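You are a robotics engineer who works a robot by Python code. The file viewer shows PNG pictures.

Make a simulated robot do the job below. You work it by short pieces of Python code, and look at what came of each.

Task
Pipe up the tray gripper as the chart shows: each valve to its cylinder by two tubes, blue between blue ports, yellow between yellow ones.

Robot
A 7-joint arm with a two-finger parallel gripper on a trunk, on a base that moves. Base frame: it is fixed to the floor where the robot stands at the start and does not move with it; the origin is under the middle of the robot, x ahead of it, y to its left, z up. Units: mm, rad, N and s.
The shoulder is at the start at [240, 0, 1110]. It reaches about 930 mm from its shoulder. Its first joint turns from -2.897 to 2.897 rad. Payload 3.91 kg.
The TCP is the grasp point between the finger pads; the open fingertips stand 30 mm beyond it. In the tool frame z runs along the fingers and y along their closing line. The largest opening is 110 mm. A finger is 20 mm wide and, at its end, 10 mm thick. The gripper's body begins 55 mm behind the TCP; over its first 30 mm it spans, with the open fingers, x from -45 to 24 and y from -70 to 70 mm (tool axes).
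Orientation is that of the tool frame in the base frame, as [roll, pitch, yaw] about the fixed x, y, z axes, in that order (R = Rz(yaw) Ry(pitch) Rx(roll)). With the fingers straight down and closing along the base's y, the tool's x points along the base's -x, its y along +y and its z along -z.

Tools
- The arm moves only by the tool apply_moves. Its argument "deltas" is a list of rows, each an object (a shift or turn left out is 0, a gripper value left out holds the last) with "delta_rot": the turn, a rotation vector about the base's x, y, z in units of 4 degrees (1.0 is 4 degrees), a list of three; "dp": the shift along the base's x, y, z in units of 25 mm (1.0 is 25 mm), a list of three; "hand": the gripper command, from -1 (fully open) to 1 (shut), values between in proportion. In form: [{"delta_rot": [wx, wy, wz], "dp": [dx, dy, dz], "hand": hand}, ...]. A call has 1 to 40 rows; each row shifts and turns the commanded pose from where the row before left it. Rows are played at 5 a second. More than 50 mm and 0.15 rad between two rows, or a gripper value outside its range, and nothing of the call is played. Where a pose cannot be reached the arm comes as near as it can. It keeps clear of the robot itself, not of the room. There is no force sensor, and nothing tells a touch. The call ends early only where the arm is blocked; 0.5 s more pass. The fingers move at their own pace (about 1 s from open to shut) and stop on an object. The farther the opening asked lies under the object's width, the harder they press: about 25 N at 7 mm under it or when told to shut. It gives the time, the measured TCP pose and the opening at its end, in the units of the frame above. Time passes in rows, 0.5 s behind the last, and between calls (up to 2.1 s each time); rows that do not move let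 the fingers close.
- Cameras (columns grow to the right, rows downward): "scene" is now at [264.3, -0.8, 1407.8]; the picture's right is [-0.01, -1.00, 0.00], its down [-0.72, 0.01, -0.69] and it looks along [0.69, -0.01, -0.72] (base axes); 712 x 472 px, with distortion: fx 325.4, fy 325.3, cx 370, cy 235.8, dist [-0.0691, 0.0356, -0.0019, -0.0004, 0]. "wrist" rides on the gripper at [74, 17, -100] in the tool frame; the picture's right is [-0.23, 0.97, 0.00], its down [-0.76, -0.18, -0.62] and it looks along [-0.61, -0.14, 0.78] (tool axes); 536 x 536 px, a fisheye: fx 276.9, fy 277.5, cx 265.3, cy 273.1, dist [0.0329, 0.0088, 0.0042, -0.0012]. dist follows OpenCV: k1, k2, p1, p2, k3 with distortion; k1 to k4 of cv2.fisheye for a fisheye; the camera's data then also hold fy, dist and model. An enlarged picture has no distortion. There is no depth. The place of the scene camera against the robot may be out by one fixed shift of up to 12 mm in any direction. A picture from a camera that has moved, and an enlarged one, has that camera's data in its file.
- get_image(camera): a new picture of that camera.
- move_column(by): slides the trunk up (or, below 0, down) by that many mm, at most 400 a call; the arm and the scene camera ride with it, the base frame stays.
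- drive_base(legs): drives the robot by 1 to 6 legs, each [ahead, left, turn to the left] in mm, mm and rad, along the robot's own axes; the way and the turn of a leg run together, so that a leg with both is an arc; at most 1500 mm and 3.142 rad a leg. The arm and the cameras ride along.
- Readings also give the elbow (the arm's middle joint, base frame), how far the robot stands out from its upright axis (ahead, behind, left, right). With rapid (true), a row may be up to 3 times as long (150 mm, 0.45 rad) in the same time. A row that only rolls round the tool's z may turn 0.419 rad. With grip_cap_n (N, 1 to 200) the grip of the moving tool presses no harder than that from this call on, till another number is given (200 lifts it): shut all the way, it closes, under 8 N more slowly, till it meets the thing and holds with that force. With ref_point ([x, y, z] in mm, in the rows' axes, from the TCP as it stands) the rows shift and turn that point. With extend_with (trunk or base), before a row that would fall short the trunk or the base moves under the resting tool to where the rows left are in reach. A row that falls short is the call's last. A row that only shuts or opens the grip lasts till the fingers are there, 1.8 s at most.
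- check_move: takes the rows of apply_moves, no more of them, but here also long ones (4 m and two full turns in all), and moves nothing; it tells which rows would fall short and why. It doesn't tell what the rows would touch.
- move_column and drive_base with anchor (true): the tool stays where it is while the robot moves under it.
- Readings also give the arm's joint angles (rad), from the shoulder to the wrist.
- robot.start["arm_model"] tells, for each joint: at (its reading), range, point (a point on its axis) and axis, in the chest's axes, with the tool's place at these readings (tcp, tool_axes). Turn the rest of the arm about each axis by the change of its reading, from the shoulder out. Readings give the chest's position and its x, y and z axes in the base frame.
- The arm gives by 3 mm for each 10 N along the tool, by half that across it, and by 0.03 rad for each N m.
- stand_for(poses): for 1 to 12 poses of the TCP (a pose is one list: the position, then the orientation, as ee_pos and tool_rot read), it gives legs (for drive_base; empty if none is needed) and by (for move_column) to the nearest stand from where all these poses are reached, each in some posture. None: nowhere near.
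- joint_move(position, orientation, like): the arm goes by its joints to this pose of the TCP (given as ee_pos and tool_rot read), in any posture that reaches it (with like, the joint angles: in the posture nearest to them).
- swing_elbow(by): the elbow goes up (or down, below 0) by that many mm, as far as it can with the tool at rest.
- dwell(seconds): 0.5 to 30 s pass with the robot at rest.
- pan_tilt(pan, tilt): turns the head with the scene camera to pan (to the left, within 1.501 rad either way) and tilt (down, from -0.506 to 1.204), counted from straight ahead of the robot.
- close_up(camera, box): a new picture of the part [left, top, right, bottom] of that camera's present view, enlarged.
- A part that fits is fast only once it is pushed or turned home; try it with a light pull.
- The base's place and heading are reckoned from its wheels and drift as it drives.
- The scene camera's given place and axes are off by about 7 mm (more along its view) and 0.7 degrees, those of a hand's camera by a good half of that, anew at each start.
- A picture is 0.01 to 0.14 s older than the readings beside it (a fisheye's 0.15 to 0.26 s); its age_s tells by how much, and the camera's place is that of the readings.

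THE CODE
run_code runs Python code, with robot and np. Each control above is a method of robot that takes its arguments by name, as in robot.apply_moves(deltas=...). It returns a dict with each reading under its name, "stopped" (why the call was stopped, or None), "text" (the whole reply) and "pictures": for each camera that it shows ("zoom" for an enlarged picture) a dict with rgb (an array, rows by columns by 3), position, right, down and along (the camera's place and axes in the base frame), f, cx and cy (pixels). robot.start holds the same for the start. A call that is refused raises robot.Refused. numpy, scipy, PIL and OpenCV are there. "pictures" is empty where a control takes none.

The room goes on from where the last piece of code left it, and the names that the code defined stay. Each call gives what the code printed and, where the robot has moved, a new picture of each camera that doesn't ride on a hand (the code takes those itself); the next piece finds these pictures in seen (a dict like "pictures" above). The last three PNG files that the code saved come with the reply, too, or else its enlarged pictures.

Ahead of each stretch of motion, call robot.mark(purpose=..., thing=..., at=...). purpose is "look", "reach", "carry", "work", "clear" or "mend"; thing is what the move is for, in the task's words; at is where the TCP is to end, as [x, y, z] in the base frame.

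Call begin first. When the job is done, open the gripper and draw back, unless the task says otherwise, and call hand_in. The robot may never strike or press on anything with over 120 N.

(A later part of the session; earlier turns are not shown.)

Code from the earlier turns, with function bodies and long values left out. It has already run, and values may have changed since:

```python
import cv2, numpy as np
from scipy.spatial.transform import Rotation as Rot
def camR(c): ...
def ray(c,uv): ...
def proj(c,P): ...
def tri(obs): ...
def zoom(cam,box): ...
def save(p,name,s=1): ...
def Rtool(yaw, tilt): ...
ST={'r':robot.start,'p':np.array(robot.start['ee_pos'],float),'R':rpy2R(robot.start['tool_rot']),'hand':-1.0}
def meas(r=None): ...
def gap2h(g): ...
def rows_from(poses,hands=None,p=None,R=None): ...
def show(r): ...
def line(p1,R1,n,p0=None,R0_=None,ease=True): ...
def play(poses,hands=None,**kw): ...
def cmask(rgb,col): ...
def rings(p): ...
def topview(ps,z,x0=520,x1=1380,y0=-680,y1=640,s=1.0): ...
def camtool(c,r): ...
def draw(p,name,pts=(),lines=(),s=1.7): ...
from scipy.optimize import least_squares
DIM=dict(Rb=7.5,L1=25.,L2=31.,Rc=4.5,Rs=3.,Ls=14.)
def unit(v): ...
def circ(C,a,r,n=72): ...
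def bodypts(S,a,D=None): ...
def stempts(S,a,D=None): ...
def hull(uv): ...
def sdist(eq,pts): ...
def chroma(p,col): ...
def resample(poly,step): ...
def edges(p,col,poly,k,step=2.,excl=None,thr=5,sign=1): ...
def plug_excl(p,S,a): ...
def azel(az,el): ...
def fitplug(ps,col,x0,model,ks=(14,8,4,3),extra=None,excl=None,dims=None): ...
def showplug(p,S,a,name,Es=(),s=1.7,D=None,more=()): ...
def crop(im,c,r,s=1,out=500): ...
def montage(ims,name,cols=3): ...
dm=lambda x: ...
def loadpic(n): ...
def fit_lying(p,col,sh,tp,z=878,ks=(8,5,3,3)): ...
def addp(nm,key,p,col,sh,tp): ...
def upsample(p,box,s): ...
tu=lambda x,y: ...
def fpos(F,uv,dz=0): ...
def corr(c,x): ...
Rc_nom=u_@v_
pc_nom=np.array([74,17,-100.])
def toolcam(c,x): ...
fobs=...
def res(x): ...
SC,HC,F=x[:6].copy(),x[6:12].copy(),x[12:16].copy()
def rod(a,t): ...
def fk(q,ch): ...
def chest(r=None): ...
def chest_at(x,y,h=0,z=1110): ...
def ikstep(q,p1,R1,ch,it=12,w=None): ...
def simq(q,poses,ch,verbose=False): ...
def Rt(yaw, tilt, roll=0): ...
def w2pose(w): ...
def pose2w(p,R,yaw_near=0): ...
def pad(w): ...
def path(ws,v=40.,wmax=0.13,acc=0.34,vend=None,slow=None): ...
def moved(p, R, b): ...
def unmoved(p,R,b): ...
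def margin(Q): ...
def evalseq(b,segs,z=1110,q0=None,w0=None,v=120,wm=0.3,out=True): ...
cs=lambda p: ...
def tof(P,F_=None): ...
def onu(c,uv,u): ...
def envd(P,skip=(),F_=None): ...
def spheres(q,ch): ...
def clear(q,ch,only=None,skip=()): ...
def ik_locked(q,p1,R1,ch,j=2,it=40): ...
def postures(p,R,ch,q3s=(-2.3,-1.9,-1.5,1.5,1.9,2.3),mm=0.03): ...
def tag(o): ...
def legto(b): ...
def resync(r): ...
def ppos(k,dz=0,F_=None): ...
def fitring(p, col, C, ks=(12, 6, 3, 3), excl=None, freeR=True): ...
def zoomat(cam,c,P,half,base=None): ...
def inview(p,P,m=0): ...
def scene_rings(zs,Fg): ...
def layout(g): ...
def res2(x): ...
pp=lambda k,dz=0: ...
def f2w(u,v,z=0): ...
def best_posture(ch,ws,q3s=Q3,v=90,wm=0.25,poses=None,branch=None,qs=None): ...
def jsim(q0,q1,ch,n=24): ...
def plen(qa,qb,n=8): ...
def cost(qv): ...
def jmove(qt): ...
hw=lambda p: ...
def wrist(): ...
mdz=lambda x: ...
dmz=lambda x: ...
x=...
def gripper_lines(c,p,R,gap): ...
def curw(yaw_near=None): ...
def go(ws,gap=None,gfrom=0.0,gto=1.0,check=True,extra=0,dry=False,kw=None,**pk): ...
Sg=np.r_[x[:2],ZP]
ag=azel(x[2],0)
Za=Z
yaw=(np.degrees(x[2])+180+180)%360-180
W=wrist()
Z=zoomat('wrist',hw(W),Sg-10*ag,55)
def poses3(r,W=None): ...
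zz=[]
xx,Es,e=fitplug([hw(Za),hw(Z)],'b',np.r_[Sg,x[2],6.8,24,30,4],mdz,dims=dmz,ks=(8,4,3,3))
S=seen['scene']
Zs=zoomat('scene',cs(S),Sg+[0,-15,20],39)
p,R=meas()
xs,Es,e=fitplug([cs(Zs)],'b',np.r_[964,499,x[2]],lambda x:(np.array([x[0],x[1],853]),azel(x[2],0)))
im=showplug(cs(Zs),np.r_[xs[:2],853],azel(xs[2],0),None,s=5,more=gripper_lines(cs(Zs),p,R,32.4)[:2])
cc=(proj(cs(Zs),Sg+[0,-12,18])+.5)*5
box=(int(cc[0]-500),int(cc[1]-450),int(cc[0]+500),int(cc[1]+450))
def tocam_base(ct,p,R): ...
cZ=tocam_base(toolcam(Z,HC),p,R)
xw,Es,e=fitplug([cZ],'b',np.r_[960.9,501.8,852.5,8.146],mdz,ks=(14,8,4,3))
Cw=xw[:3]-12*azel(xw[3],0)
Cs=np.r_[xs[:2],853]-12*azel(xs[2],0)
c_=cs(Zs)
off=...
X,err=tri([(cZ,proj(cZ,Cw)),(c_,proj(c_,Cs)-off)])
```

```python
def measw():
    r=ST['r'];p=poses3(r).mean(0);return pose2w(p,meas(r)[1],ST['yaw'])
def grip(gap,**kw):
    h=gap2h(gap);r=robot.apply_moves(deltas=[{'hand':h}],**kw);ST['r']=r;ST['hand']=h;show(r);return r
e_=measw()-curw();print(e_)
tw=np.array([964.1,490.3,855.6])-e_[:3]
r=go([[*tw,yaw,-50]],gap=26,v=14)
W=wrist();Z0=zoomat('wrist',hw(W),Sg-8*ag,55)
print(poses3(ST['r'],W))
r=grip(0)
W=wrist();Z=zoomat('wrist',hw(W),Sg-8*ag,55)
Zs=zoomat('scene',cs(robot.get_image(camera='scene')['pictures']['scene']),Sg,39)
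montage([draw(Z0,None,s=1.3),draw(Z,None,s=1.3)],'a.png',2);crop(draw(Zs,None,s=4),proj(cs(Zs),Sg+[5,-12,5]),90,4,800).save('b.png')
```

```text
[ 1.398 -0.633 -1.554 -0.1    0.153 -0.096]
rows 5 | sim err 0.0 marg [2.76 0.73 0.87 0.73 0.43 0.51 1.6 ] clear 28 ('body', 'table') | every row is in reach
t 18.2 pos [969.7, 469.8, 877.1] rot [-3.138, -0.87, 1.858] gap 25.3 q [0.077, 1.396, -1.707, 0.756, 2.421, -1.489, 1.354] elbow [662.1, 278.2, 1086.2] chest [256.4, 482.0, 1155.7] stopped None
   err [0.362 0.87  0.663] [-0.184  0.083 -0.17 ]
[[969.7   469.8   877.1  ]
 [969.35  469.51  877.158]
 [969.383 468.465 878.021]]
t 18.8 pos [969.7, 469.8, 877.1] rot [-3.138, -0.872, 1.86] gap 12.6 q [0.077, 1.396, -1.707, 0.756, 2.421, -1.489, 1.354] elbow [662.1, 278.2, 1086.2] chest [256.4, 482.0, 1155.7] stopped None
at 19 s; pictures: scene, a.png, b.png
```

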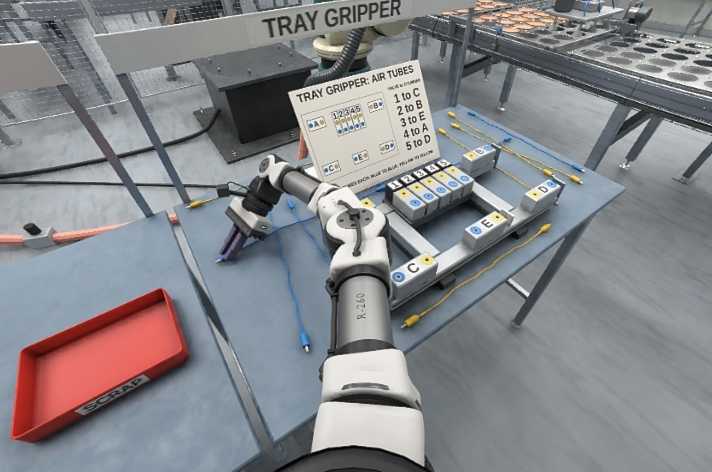

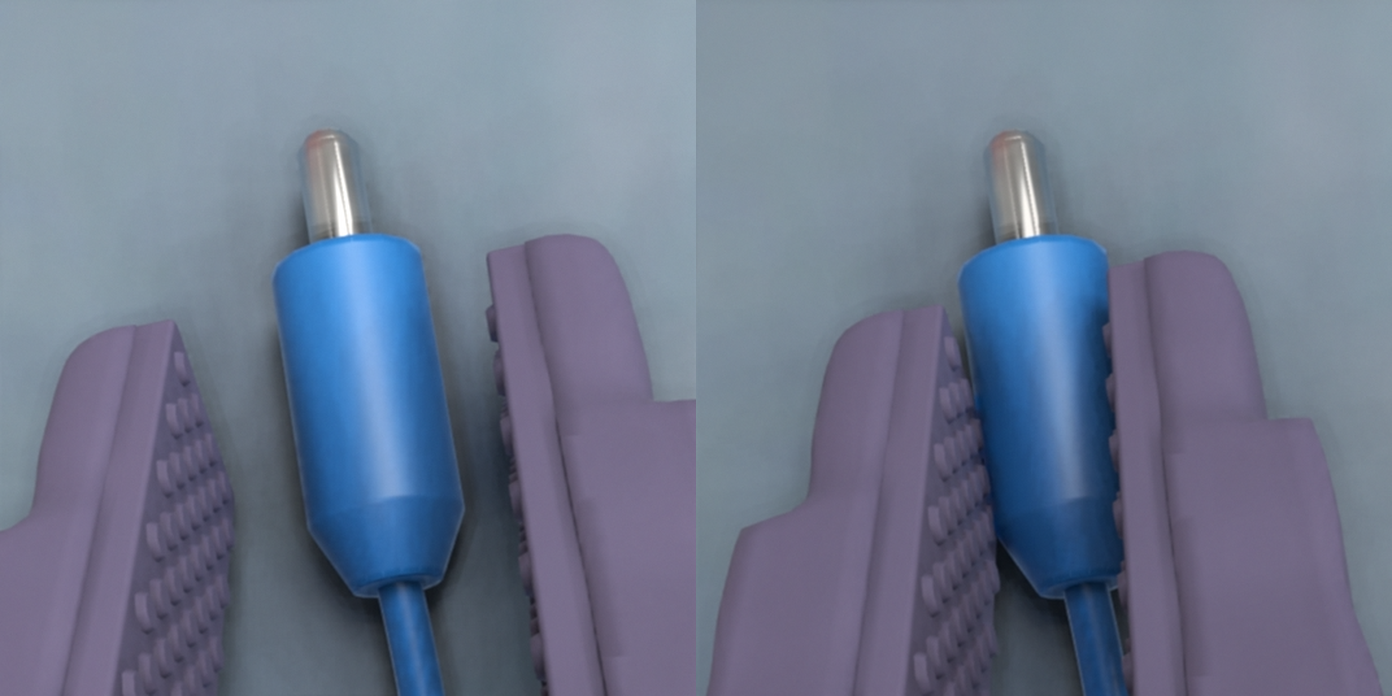

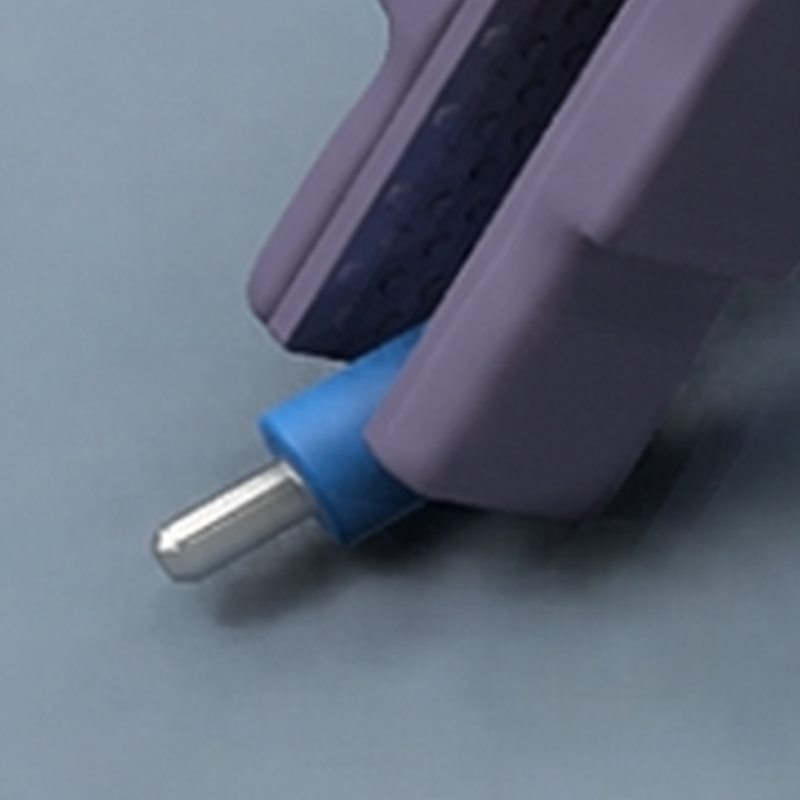

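```python
def finger_excl(gap):
    def f(p):
        out=[]
        for sg in(1,-1):
            if sg==1: B=np.array([[x_,sg*y_,z_] for x_ in(-10,10) for y_ in(gap/2-0.2,gap/2+11) for z_ in(-20,30)])
            else: B=np.array([[x_,sg*y_,z_] for x_ in(9,10) for y_ in(gap/2+0.7,gap/2+11) for z_ in(-20,30)])
            out.append((hull(proj(p,B))[1],3))
        return out
    return f
def mdt(x): # shoulder in the tool frame, angle from the tool's z towards x, side angle
    return x[:3],np.array([np.sin(x[3])*np.cos(x[4]),np.sin(x[4]),np.cos(x[3])*np.cos(x[4])])
def inhand(Z,col,th=40,gap=None,x0=None,prior=None,ks=(16,10,5,3,3)):
    c=toolcam(Z,HC);gap=gap or ST['r']['finger_gap'];t=np.radians(th)
    if x0 is None: x0=np.r_[np.array([0,0,30])+12*np.array([np.sin(t),0,np.cos(t)])+2.5*np.array([-np.cos(t),0,np.sin(t)]),t,0]
    x,Es,e=fitplug([c],col,x0,mdt,ks=ks,excl=finger_excl(gap),extra=prior)
    S,a=mdt(x);d=S-[0,0,30];al=d@a;perp=d@np.array([-np.cos(x[3]),0,np.sin(x[3])])
    print('in hand: shoulder',S,'angle %.2f side %.2f'%tuple(np.degrees(x[3:])),'| tips %.1f behind shoulder, axis %.1f below tips, y at grip %.2f'%(al,perp,(S-18*a)[1]),'e %.2f'%e,len(Es[0]))
    return x,Es[0],c
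x_,E_,c_=inhand(Z0,'b',gap=25.3)
x_,E_,c_=inhand(Z,'b');showplug(c_,*mdt(x_),'a.png',Es=E_[::4])
```

```text
in hand: shoulder [ 5.427  0.619 40.168] angle 36.50 side -0.66 | tips 11.4 behind shoulder, axis 1.7 below tips, y at grip 0.83 e 0.21 308
in hand: shoulder [ 5.677 -0.306 40.413] angle 39.45 side -0.41 | tips 11.7 behind shoulder, axis 2.2 below tips, y at grip -0.18 e 0.28 168
at 19 s; pictures: a.png
```

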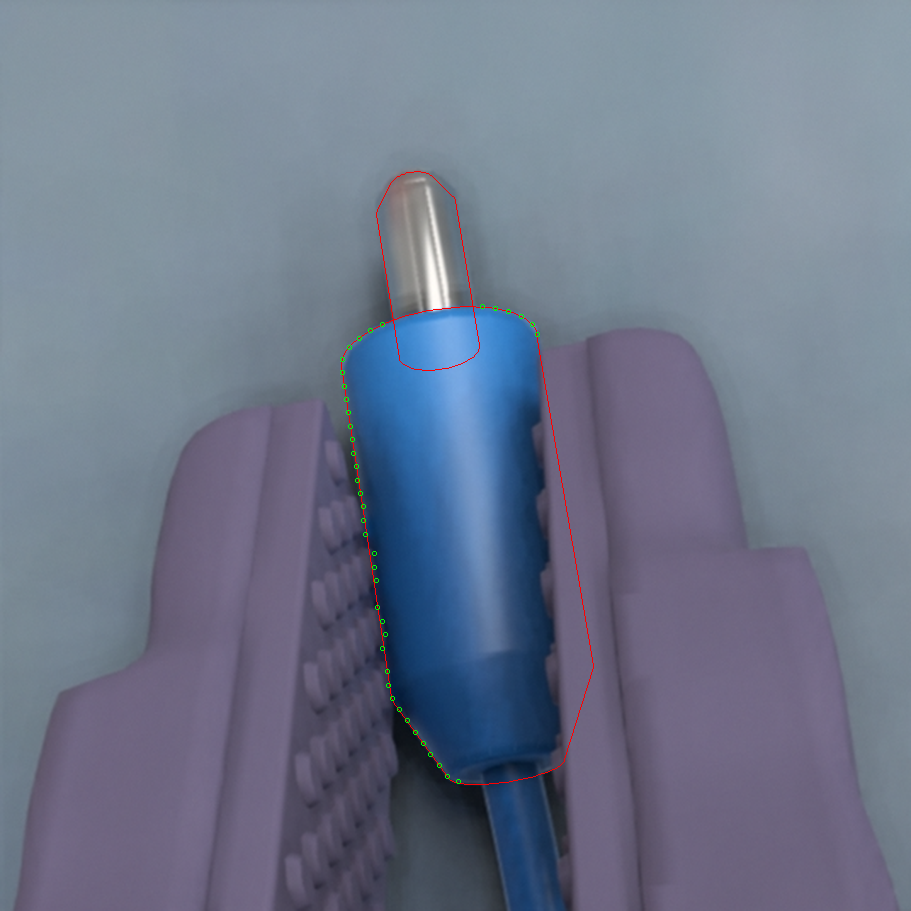

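```python
ZP=855.0
IH=x_.copy()
robot.mark(purpose='carry',thing='blue tube to the blue port of cylinder C',at=[float(v) for v in w2pose(pad(pp('Cb',12)+[45,40]))[0]])
r=go([[962,505,900,yaw,-50],[950,590,1020,-72,-45],[930,670,1130,-68,-35]],v=36)
S=robot.get_image(camera='scene')['pictures']['scene']
Zs=zoom('scene',[60,60,420,300]);save(Zs,'a.png',1.7)
W=wrist();save(W,'w.png',1.7)
```

```text
rows 13 | sim err 0.1 marg [2.73 0.27 0.86 0.74 0.4  0.49 1.13] clear 34 ('body', 'table') | every row is in reach
t 21.9 pos [936.4, 652.8, 1155.6] rot [3.139, -0.614, 1.958] gap 12.8 q [-0.129, 1.847, -1.545, 1.002, 2.377, -1.548, 1.901] elbow [682.5, 349.4, 1254.6] chest [256.9, 482.6, 1154.6] stopped None
   err [-0.046 -1.246  1.025] [ 0.212 -0.045  0.1  ]
at 23 s; pictures: scene, a.png, w.png
```

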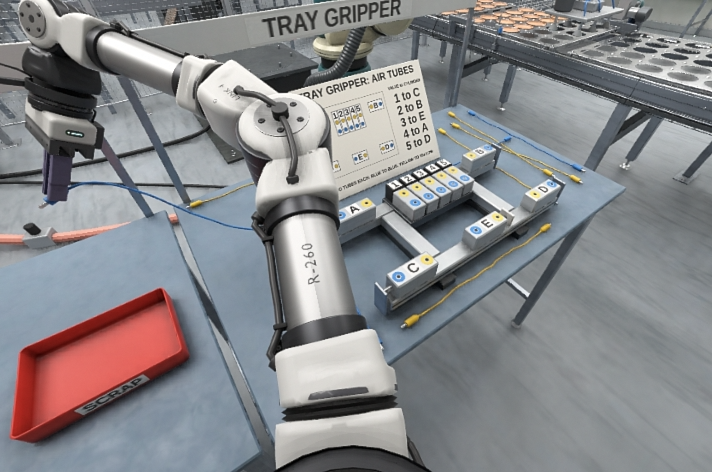

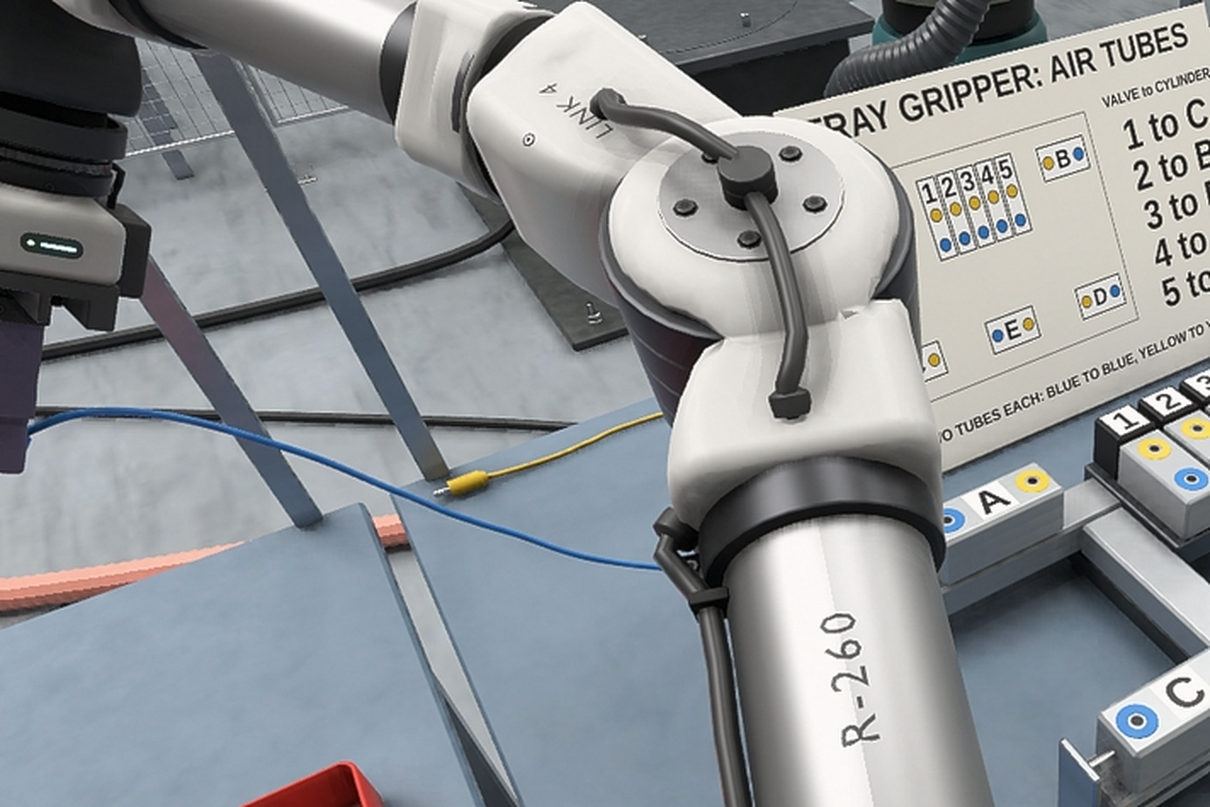

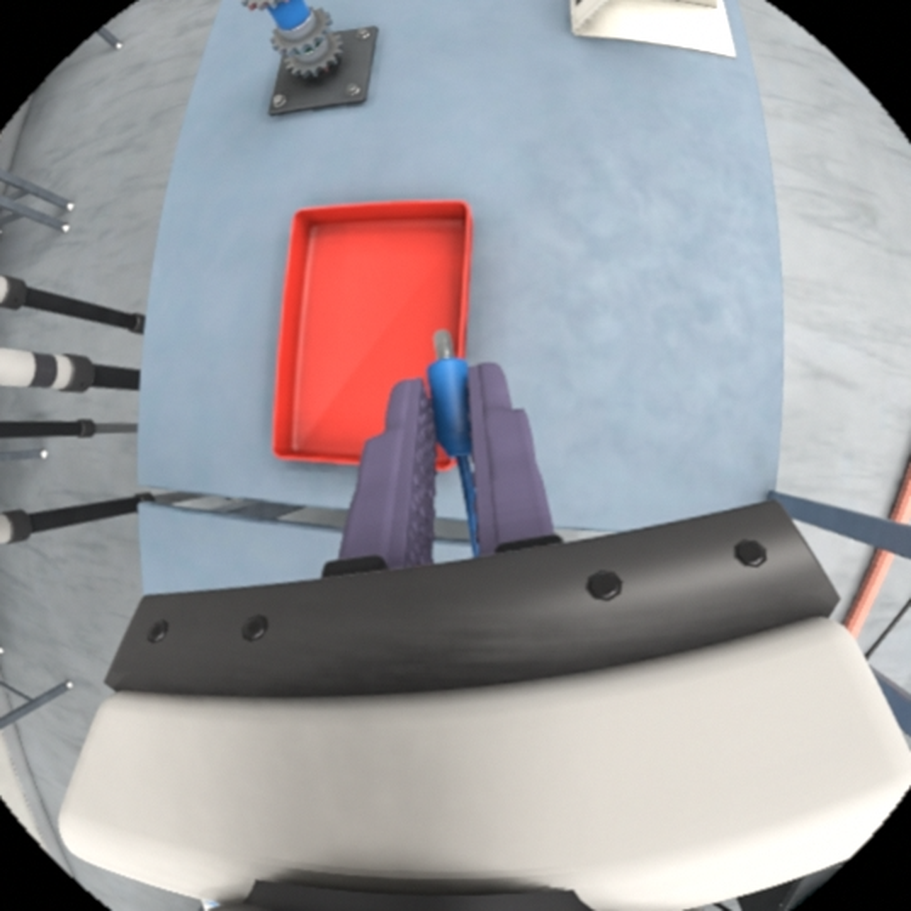

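```python
Zt=zoom('scene',[20,140,290,270]);m=cmask(Zt['rgb'],'b');c=cs(Zt)
h=cv2.cvtColor(Zt['rgb'],cv2.COLOR_RGB2HSV);m=(h[...,0]>98)&(h[...,0]<115)&(h[...,1]>140)&(h[...,2]>50)
pts=[(x,np.mean(np.nonzero(m[:,x])[0])) for x in range(0,m.shape[1],12) if m[:,x].any()]
draw(Zt,'a.png',pts=pts)
A=np.array([930,670,1130.]);B=f2w(115,330,-85);n=unit(np.cross(B-A,[0,0,1]));e=unit((B-A)*[1,1,0])
d=ray(c,pts);P=c['position']+d*(((A-c['position'])@n)/(d@n))[:,None]
CUR=np.c_[(P-A)@e,P[:,2]-848];print(CUR.round().tolist())
print(np.linalg.norm(np.diff(CUR,axis=0),axis=1).sum())
```

```text
[[-8.0, 286.0], [-6.0, 281.0], [-3.0, 276.0], [30.0, 292.0], [36.0, 293.0], [42.0, 294.0], [48.0, 293.0], [53.0, 292.0], [58.0, 290.0], [64.0, 288.0], [68.0, 285.0], [73.0, 281.0], [78.0, 278.0], [82.0, 274.0], [87.0, 271.0], [92.0, 266.0], [96.0, 261.0], [101.0, 257.0], [105.0, 251.0], [110.0, 246.0], [115.0, 241.0], [120.0, 235.0], [124.0, 229.0], [129.0, 222.0], [134.0, 215.0], [139.0, 208.0], [144.0, 201.0], [149.0, 194.0], [154.0, 186.0], [159.0, 178.0], [165.0, 170.0], [171.0, 163.0], [177.0, 156.0], [184.0, 149.0], [190.0, 141.0], [197.0, 133.0], [204.0, 124.0], [211.0, 116.0], [218.0, 108.0], [226.0, 100.0], [234.0, 93.0], [242.0, 86.0], [251.0, 80.0], [260.0, 74.0]]
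376.0811000367996
at 23 s; pictures: a.png
```

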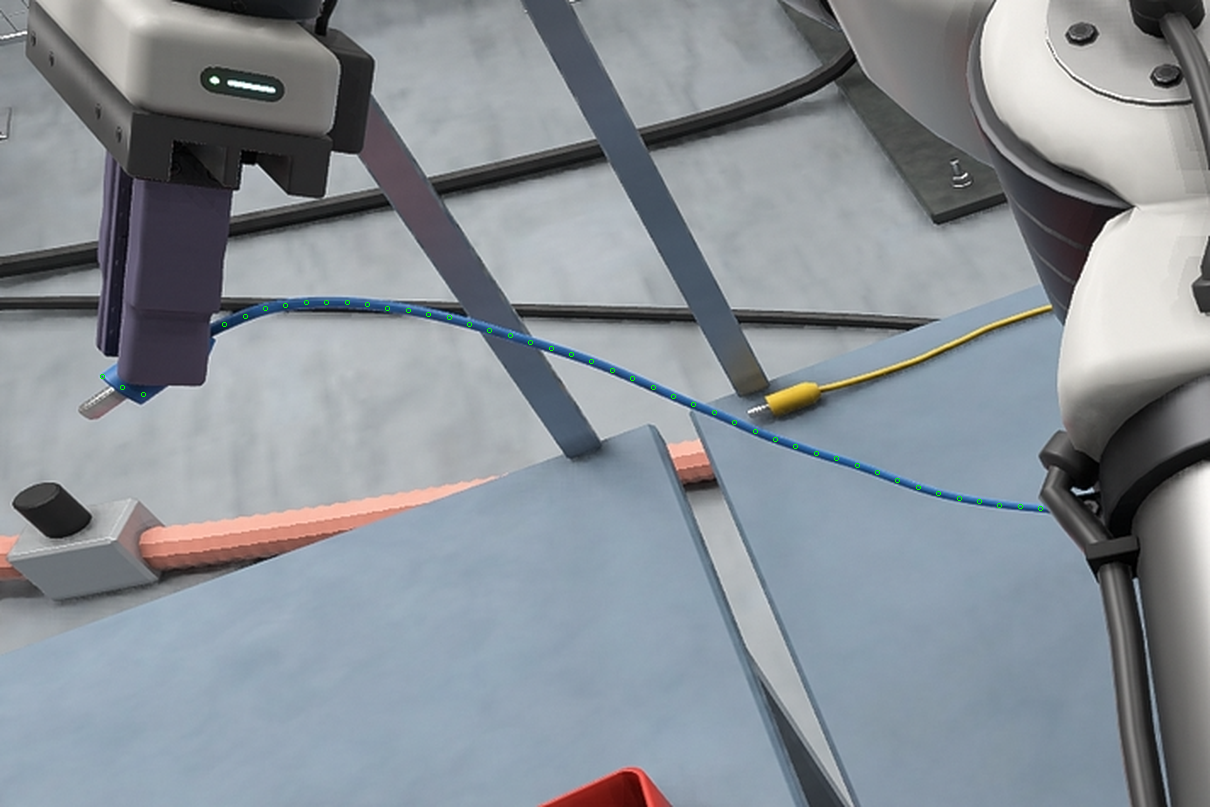

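```python
def insw(P,yaw,ih=None):
    # way point that puts the held plug's shoulder at P, stem straight down
    S,a=mdt(IH if ih is None else ih);R=Rt(yaw,np.degrees((IH if ih is None else ih)[3]));b=R@a
    ax=np.cross(b,[0,0,-1]);R=Rot.from_rotvec(ax/max(np.linalg.norm(ax),1e-9)*np.arcsin(min(1,np.linalg.norm(ax)))).as_matrix()@R
    return pose2w(np.array(P)-R@S,R,yaw)
Zh=zoom('wrist',[215,185,315,285]);x_,E_,c_=inhand(Zh,'b',x0=IH);IH=x_.copy()
wsC=[[865,700,1210,-50,-15],[760,580,1190,-10,12],insw(ppos('Cb',150)+[15,45,0],38),insw(ppos('Cb',45),45)]
Q,ps_=go(wsC,dry=True,v=36);print(Q[::4].round(2));print([fk(q_,chest())[2][3].round().tolist() for q_ in Q[::4]])
```

```text
in hand: shoulder [ 6.935  0.064 37.74 ] angle 40.14 side -1.37 | tips 10.4 behind shoulder, axis -0.3 below tips, y at grip 0.49 e 0.58 179
rows 27 | sim err 0.0 marg [1.47 0.   1.   0.2  0.49 0.24 1.1 ] clear 104 ('body', 'C') | every row is in reach
[[-0.14  1.87 -1.55  1.    2.37 -1.56  1.91]
 [-0.28  2.08 -1.57  1.01  2.28 -1.77  1.82]
 [-0.03  2.16 -1.41  1.52  2.13 -1.73  1.63]
 [ 0.45  2.07 -1.1   2.06  1.94 -1.62  1.31]
 [ 0.91  1.68 -0.9   2.35  1.79 -1.57  0.76]
 [ 1.21  1.26 -0.89  2.28  1.81 -1.61  0.01]
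 [ 1.36  1.01 -1.03  2.12  1.75 -1.72 -0.54]]
[[682.0, 356.0, 1260.0], [661.0, 408.0, 1329.0], [627.0, 339.0, 1360.0], [556.0, 209.0, 1342.0], [438.0, 92.0, 1215.0], [331.0, 86.0, 1067.0], [290.0, 126.0, 978.0]]
at 23 s; pictures: scene, 078_zoom.png
```

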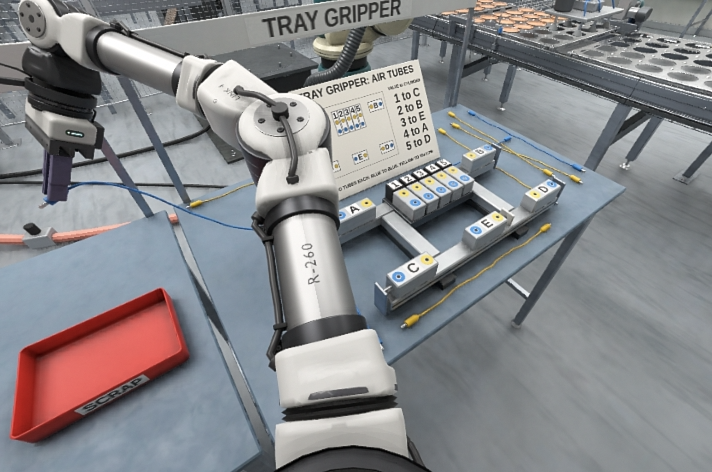

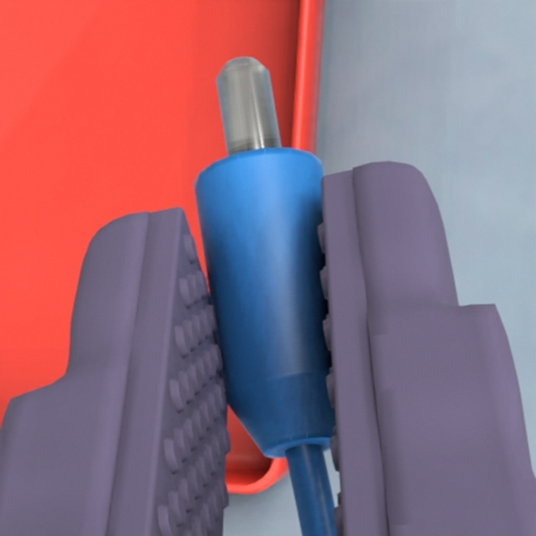

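```python
IH=np.array([5.65,-0.28,40.4,np.radians(39.8),np.radians(-0.4)])
wsC=[[865,700,1210,-50,-15],[760,580,1190,-10,12],insw(ppos('Cb',150)+[15,45,0],38),insw(ppos('Cb',45),45)]
r=go(wsC,v=36)
W=wrist();save(W,'w.png',1.7)
Zs=zoom('scene',[160,130,490,350]);save(Zs,'a.png',1.7)
```

```text
rows 27 | sim err 0.0 marg [1.46 0.   1.   0.2  0.49 0.24 1.1 ] clear 106 ('body', 'C') | every row is in reach
t 28.9 pos [659.0, 178.5, 1019.7] rot [3.136, 0.691, -2.361] gap 12.8 q [1.401, 0.958, -1.073, 2.115, 1.698, -1.733, -0.625] elbow [281.8, 136.8, 959.3] chest [256.8, 482.5, 1154.1] stopped None
   err [ 0.338 -1.406 -1.56 ] [-0.255  0.039 -0.07 ]
at 29 s; pictures: scene, w.png, a.png
```

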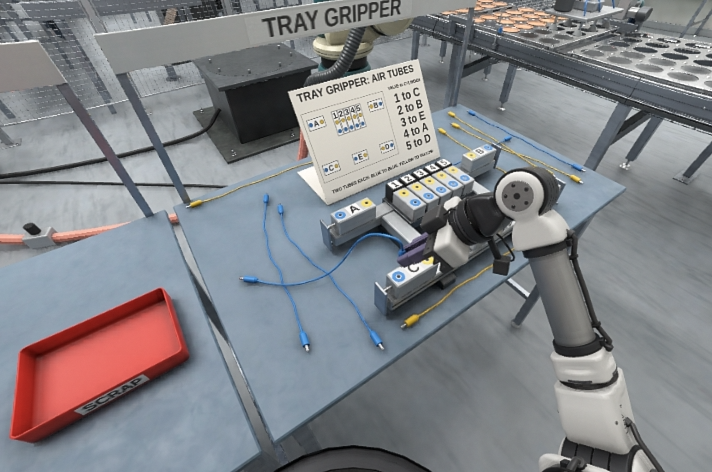

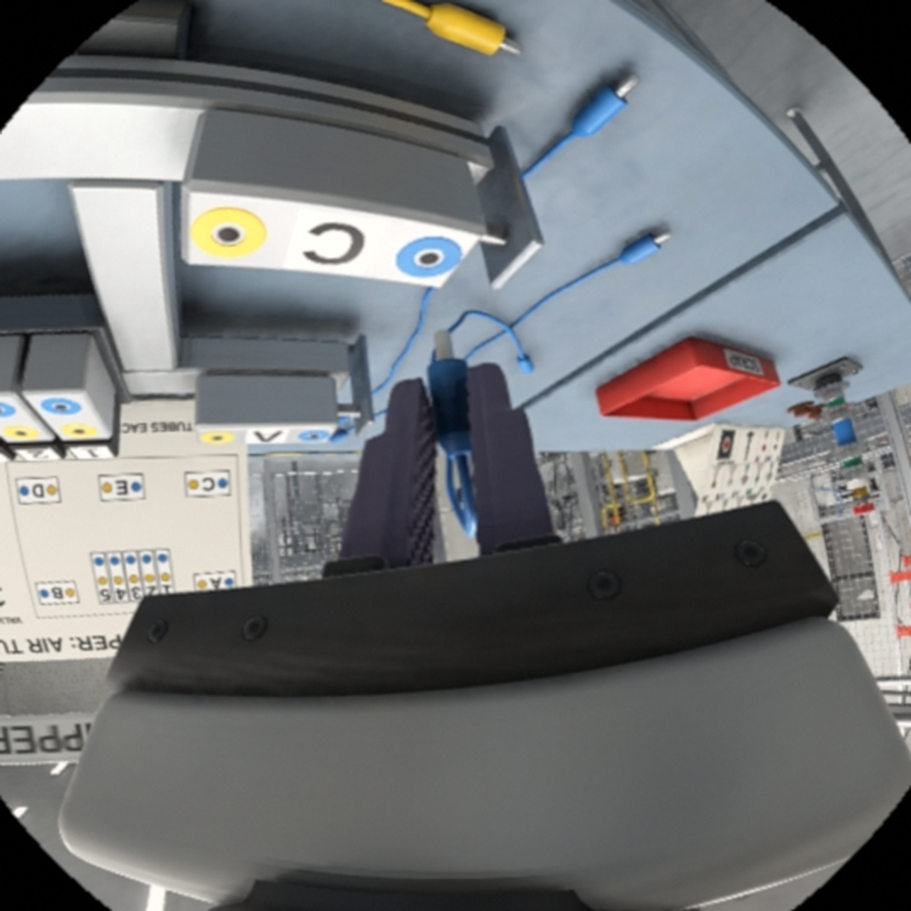

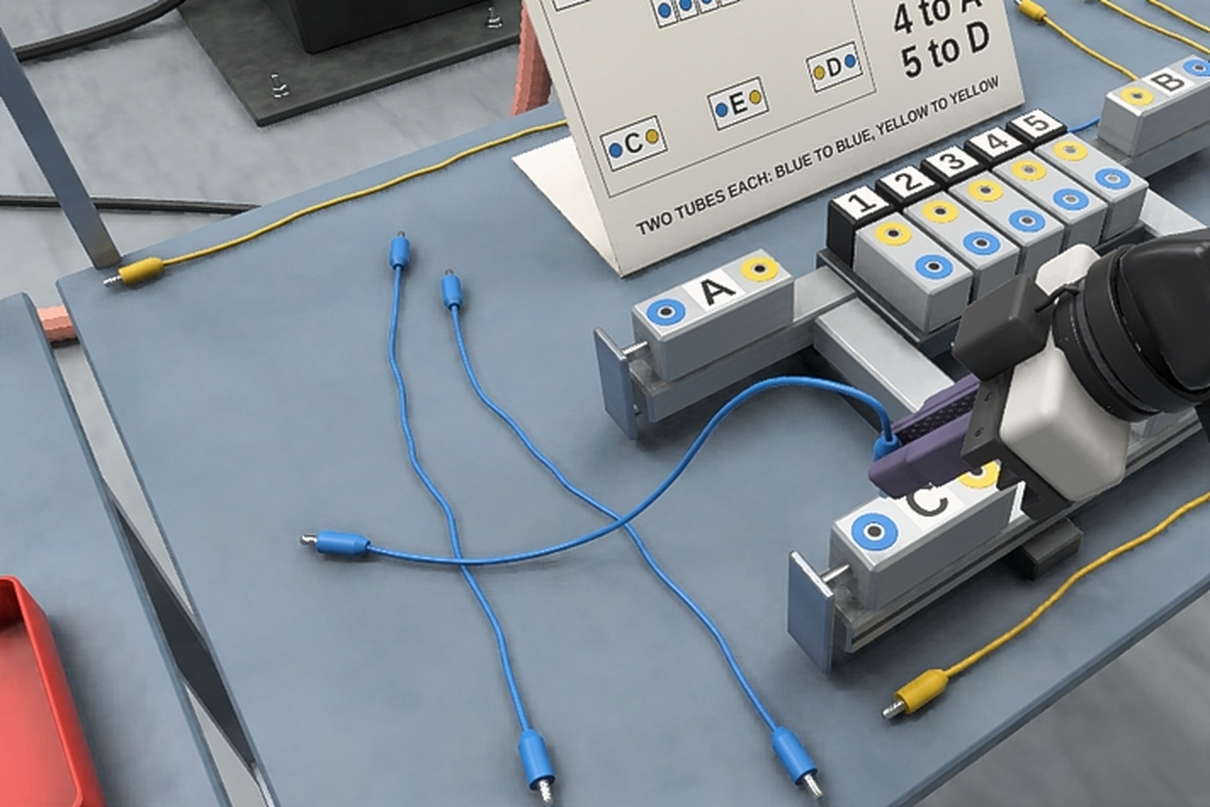

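```python
cW=hw(W)
ZR_={k:zoomat('wrist',cW,ppos(k),45) for k in ('Cb','Cy','Ay','1b')}
Zh=zoom('wrist',[215,180,315,280])
ims=[]
for k,z in ZR_.items():
    c=hw(z);f=fitring(c,k[1],ppos(k),ks=(25,12,6,3,3));print(k,None if f is None else (f[0]-ppos(k),f[1:]))
    ims.append(draw(c,None,lines=[proj(c,circ(ppos(k),[0,0,1],12.2))],s=1.3))
montage(ims,'a.png',2)
x_,E_,c_=inhand(Zh,'b',x0=IH);showplug(c_,*mdt(IH),'b.png',Es=E_[::4])
Zs=zoomat('scene',cs(seen['scene']),ppos('Cb',30),39);p,R=ST['p'],ST['R'];St,at=mdt(IH)
showplug(cs(Zs),R@St+p,R@at,'c.png',more=gripper_lines(cs(Zs),p,R,12.8)[:2]+[proj(cs(Zs),circ(ppos('Cb'),[0,0,1],12.2))],s=1.8)
```

```text
Cb (array([2.04 , 0.457, 0.   ]), (np.float64(12.318900717336726), np.float64(1.0)))
Cy (array([2.711, 1.303, 0.   ]), (np.float64(12.319709795596053), np.float64(1.0)))
Ay (array([3.104, 3.709, 0.   ]), (np.float64(12.694538401235231), np.float64(0.8492063492063492)))
1b (array([3.541, 3.479, 0.   ]), (np.float64(12.459374381756723), np.float64(0.9411764705882353)))
in hand: shoulder [ 4.913 -0.365 40.878] angle 34.88 side -0.86 | tips 11.7 behind shoulder, axis 2.2 below tips, y at grip -0.10 e 0.28 81
at 29 s; pictures: a.png, b.png, c.png
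```

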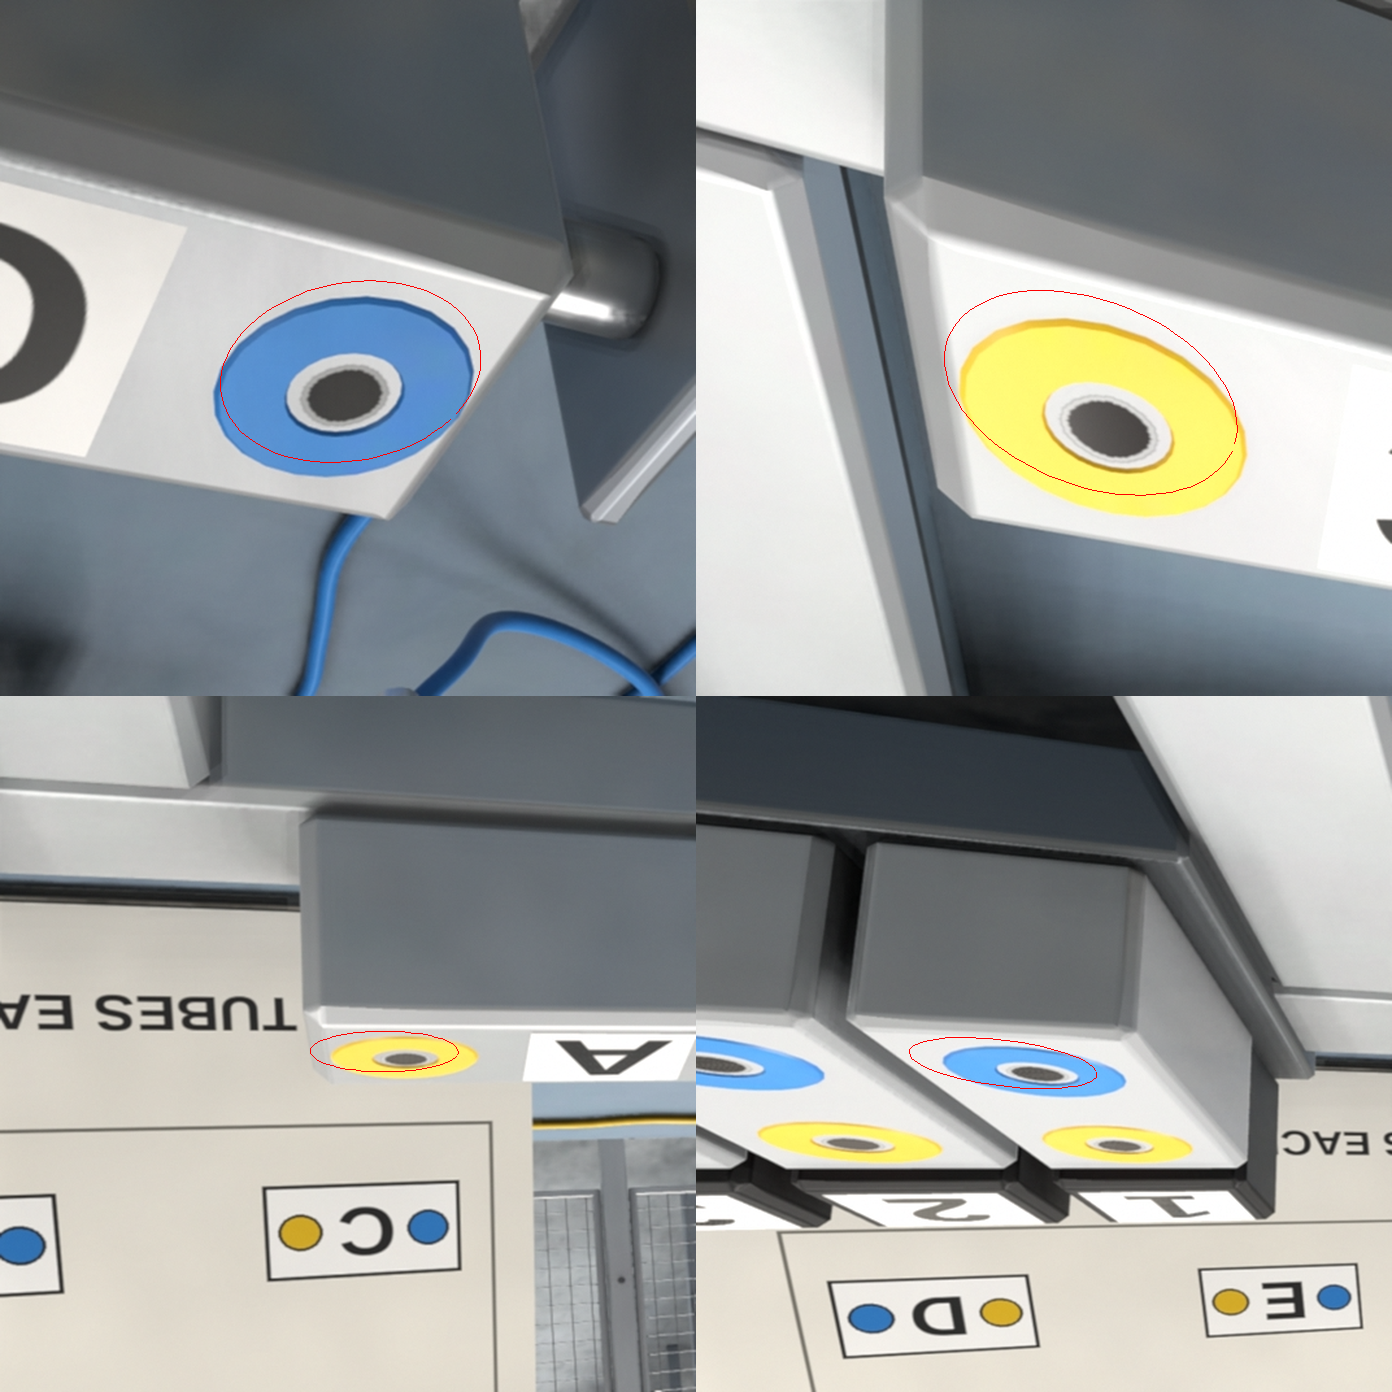

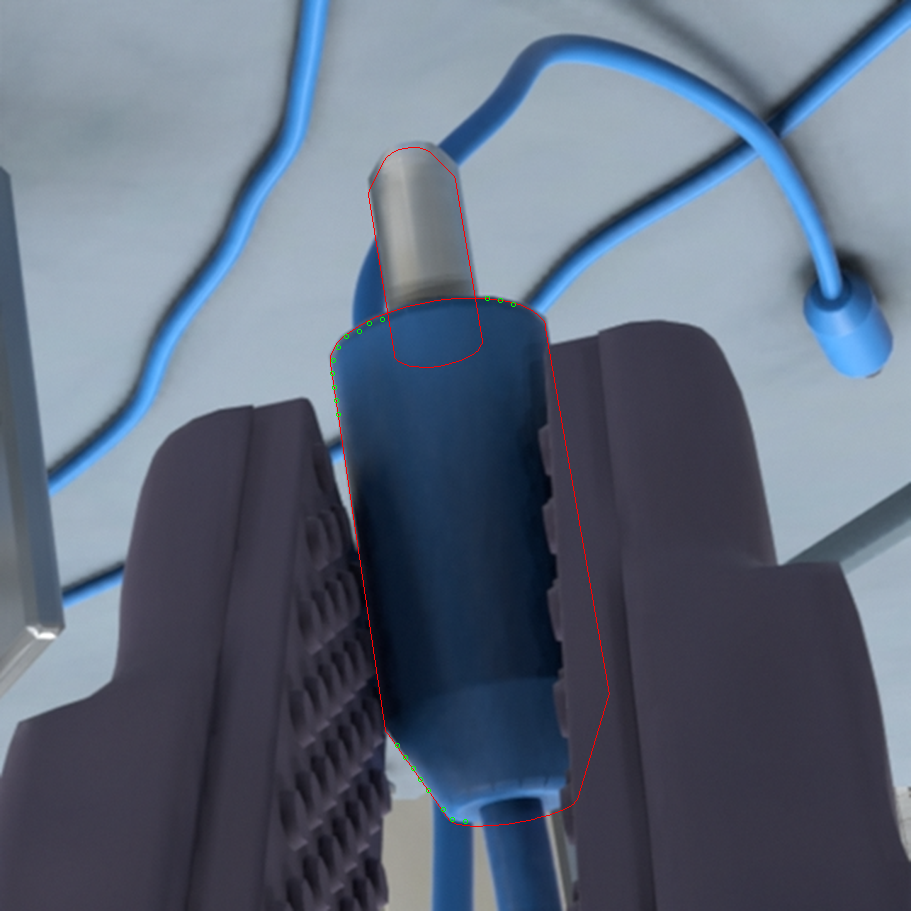

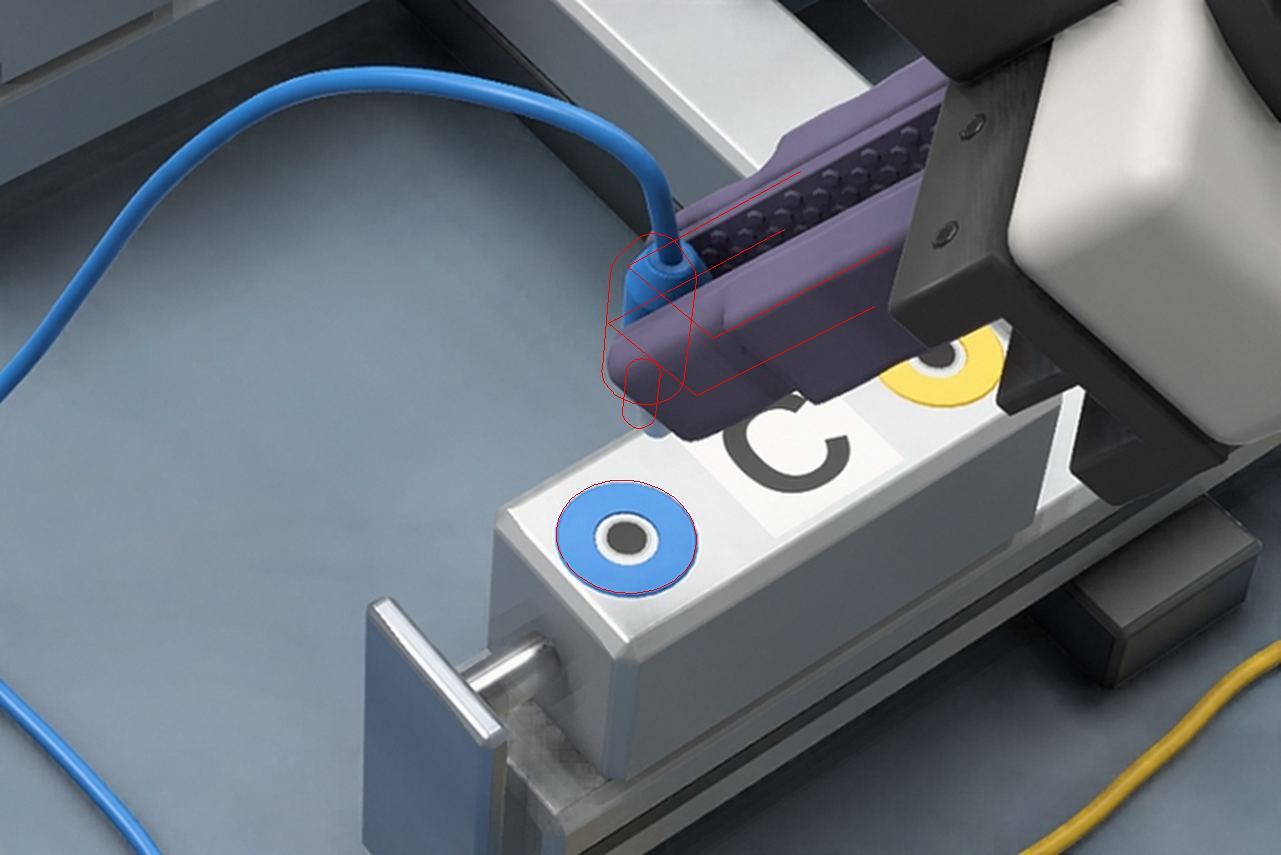

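```python
DIM.update(Rs=2.95,Ls=13.4)
RT=0.8;RR0=12.0
def ringpts(k,R_=None,n=48):
    R_=R_ or RR0;return np.vstack([circ(ppos(k,RT/2),[0,0,1],R_,n),circ(ppos(k,-RT/2),[0,0,1],R_,n)])
def pnp(items,base,x0=None,ks=(25,12,6,3,3),freeR=True,sig=(4,0.012),excl=None,verbose=True):
    # items: (port, picture); base(picture) gives the picture with its first-guess pose. solves a correction in the camera's own axes
    x=np.r_[np.zeros(6),RR0] if x0 is None else np.array(x0,float)
    for k in ks:
        Es=[]
        for nm,z in items:
            chroma(z,nm[1]);c=corr(base(z),x);poly=hull(proj(c,ringpts(nm,x[6])))[0]
            minor=min(cv2.minAreaRect(poly.astype(np.float32))[1])
            E=edges(c,nm[1],poly,min(k,max(3,minor*.45)),step=max(2,cv2.arcLength(poly.astype(np.float32),True)/110),thr=6,excl=excl(c) if excl else None);Es.append(E)
        def f(x):
            r=[sdist(hull(proj(corr(base(z),x),ringpts(nm,x[6])))[1],E) for (nm,z),E in zip(items,Es) if len(E)]
            return np.concatenate(r+[x[:3]/sig[0],x[3:6]/sig[1],[(x[6]-RR0)*(2 if freeR else 300)]])
        o=least_squares(f,x,loss='cauchy',f_scale=max(k/4,.6),x_scale=[1,1,1,.005,.005,.005,.3],max_nfev=25);x=o.x
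    c0=[corr(base(z),x) for nm,z in items]
    st=[(nm,len(E),round(float(np.median(abs(sdist(hull(proj(c,ringpts(nm,x[6])))[1],E)))),2) if len(E) else None) for (nm,z),E,c in zip(items,Es,c0)]
    if verbose: print('pnp',x,st)
    return x,c0,Es
def tool_from_cam(c):
    ct=toolcam(c,HC);R=camR(c)@camR(ct).T;return c['position']-R@ct['position'],R
cmdcam=lambda z:tocam_base(toolcam(z,HC),ST['p'],ST['R'])
ZR_['Ab']=zoomat('wrist',cW,ppos('Ab'),45)
items=[(k,ZR_[k]) for k in('Cb','Cy','Ay','1b')]+[(k,ZR_['1b']) for k in('1y','2y')]
x,c0,Es=pnp(items,hw)
pt,Rt_=tool_from_cam(c0[0]);print('tool by rings - commanded',pt-ST['p'],np.degrees(Rot.from_matrix(Rt_@ST['R'].T).as_rotvec()))
St,at=mdt(IH);print('shoulder - port',Rt_@St+pt-ppos('Cb'),'axis',Rt_@at)
x2,c2,_=pnp(items[:2],hw,x0=x,ks=(4,3));p2,R2=tool_from_cam(c2[0]);print('two rings',R2@St+p2-ppos('Cb'))
xs,cs0,_=pnp([('Cb',Zs)],cs,ks=(8,4,3),sig=(3,0.001),freeR=False)
im=showplug(cs0[0],Rt_@St+pt,Rt_@at,None,more=gripper_lines(cs0[0],pt,Rt_,12.8)[:2]+[proj(cs0[0],circ(ppos('Cb'),[0,0,1],12.)),proj(cs0[0],circ(Rt_@(St-30*at)+pt,Rt_@at,3.9))],s=6)
crop(im,proj(cs0[0],ppos('Cb',40)),130,6,1000).save('a.png')
```

```text
pnp [ 2.646  0.074 -2.41   0.001 -0.013  0.003 11.914] [('Cb', 101, 0.45), ('Cy', 93, 0.43), ('Ay', 111, 0.43), ('1b', 111, 0.58), ('1y', 111, 0.39), ('2y', 111, 0.45)]
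tool by rings - commanded [-1.964 -1.318  1.855] [-0.222  0.182 -0.731]
shoulder - port [-1.882 -1.648 46.749] axis [-0.003 -0.004 -1.   ]
pnp [ 1.65  -3.455 -5.193 -0.022 -0.002 -0.005 12.291] [('Cb', 110, 0.32), ('Cy', 110, 0.27)]
two rings [-3.724 -2.52  47.271]
pnp [ 0.918  1.015 10.893  0.     0.    -0.    12.   ] [('Cb', 111, 0.24)]
at 29 s; pictures: a.png
```

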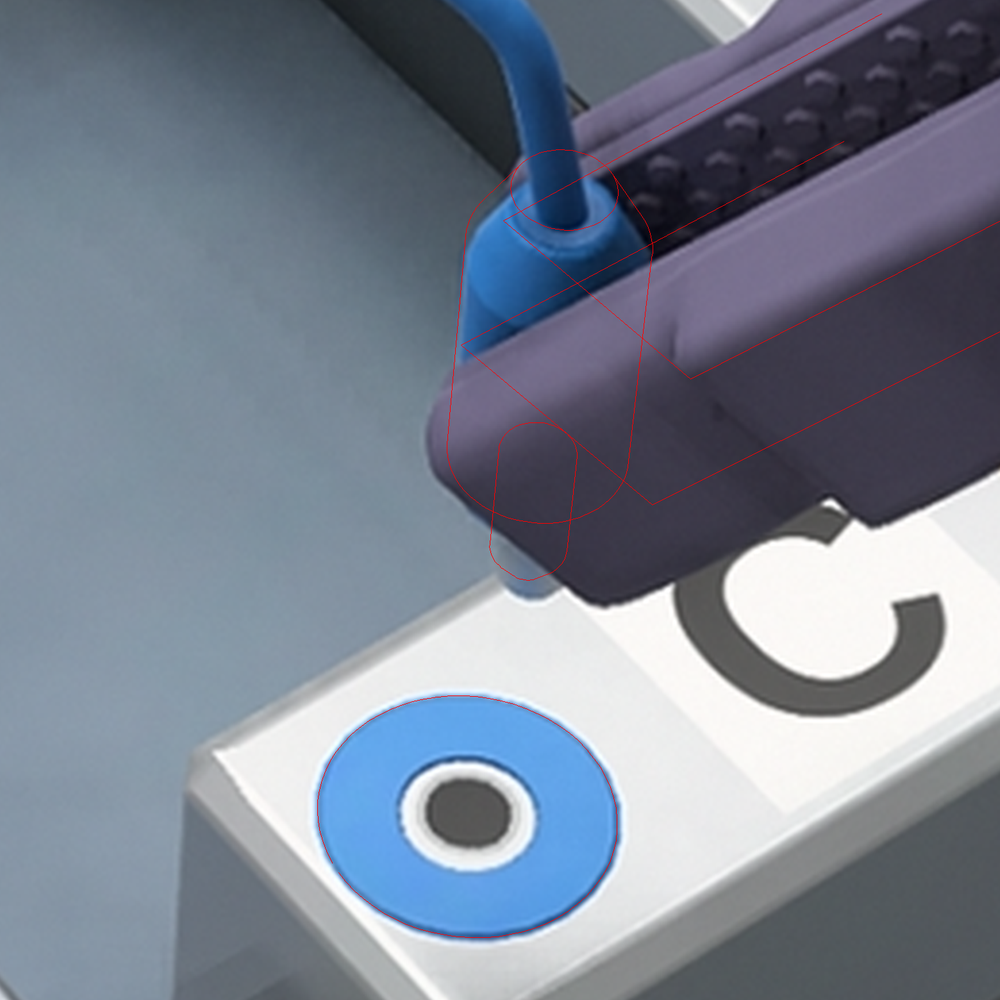

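```python
def rp(k,R_,t,n=48,off=(0,0,0)): return np.vstack([circ(ppos(k,t/2)+off,[0,0,1],R_,n),circ(ppos(k,-t/2)+off,[0,0,1],R_,n)])
items=[(k,ZR_[k]) for k in('Cb','Cy','Ay','1b','Ab')]+[(k,ZR_['1b']) for k in('1y','2y')]
x,c0,Es=pnp(items,hw,x0=x,ks=(6,3,3))
def f(y):
    r=[sdist(hull(proj(corr(hw(z),y),rp(nm,y[6],y[7])))[1],E)-y[8] for (nm,z),E in zip(items,Es)]
    return np.concatenate(r)
o=least_squares(f,np.r_[x,0.8,0],loss='cauchy',f_scale=.6,x_scale=[1,1,1,.005,.005,.005,.3,.3,.3]);y=o.x;print(y,np.median(abs(o.fun)))
cc=corr(hw(ZR_['Cb']),y);pt,Rt_=tool_from_cam(cc);print('shoulder - port',Rt_@St+pt-ppos('Cb'),np.degrees(Rot.from_matrix(Rt_@ST['R'].T).as_rotvec()))
for (nm,z),E in zip(items,Es):
    c=corr(hw(z),y);g=lambda d:sdist(hull(proj(c,rp(nm,d[2],y[7])))[1],E-d[:2])-y[8]
    o2=least_squares(g,[0,0,y[6]],loss='cauchy',f_scale=.6);print(nm,o2.x,np.median(abs(o2.fun)).round(2))
c=corr(hw(ZR_['Cb']),y);im=draw(c,None,pts=Es[0],lines=[proj(c,circ(ppos('Cb',y[7]/2),[0,0,1],r_)) for r_ in(y[6],5.2,4,3.2)],s=4.5);crop(im,proj(c,ppos('Cb')),115,4.5,1035).save('a.png')
```

```text
pnp [ 2.67   0.118 -2.421  0.001 -0.013  0.003 11.897] [('Cb', 98, 0.43), ('Cy', 90, 0.44), ('Ay', 110, 0.41), ('1b', 110, 0.59), ('Ab', 110, 0.58), ('1y', 111, 0.39), ('2y', 110, 0.46)]
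[ 2.458  0.683 -3.144  0.003 -0.012  0.004 12.363  0.074  0.119] 0.16814180146056135
shoulder - port [-2.462 -2.007 47.289] [-0.204  0.286 -0.629]
Cb [-0.008 -0.036 12.365] 0.17
Cy [ 0.155  0.068 12.372] 0.16
Ay [-0.088 -0.154 12.404] 0.14
1b [-0.122  0.063 12.291] 0.14
Ab [ 0.009  0.121 12.34 ] 0.2
1y [-0.227 -0.038 12.351] 0.14
2y [ 0.163  0.025 12.371] 0.14
at 29 s; pictures: a.png
```

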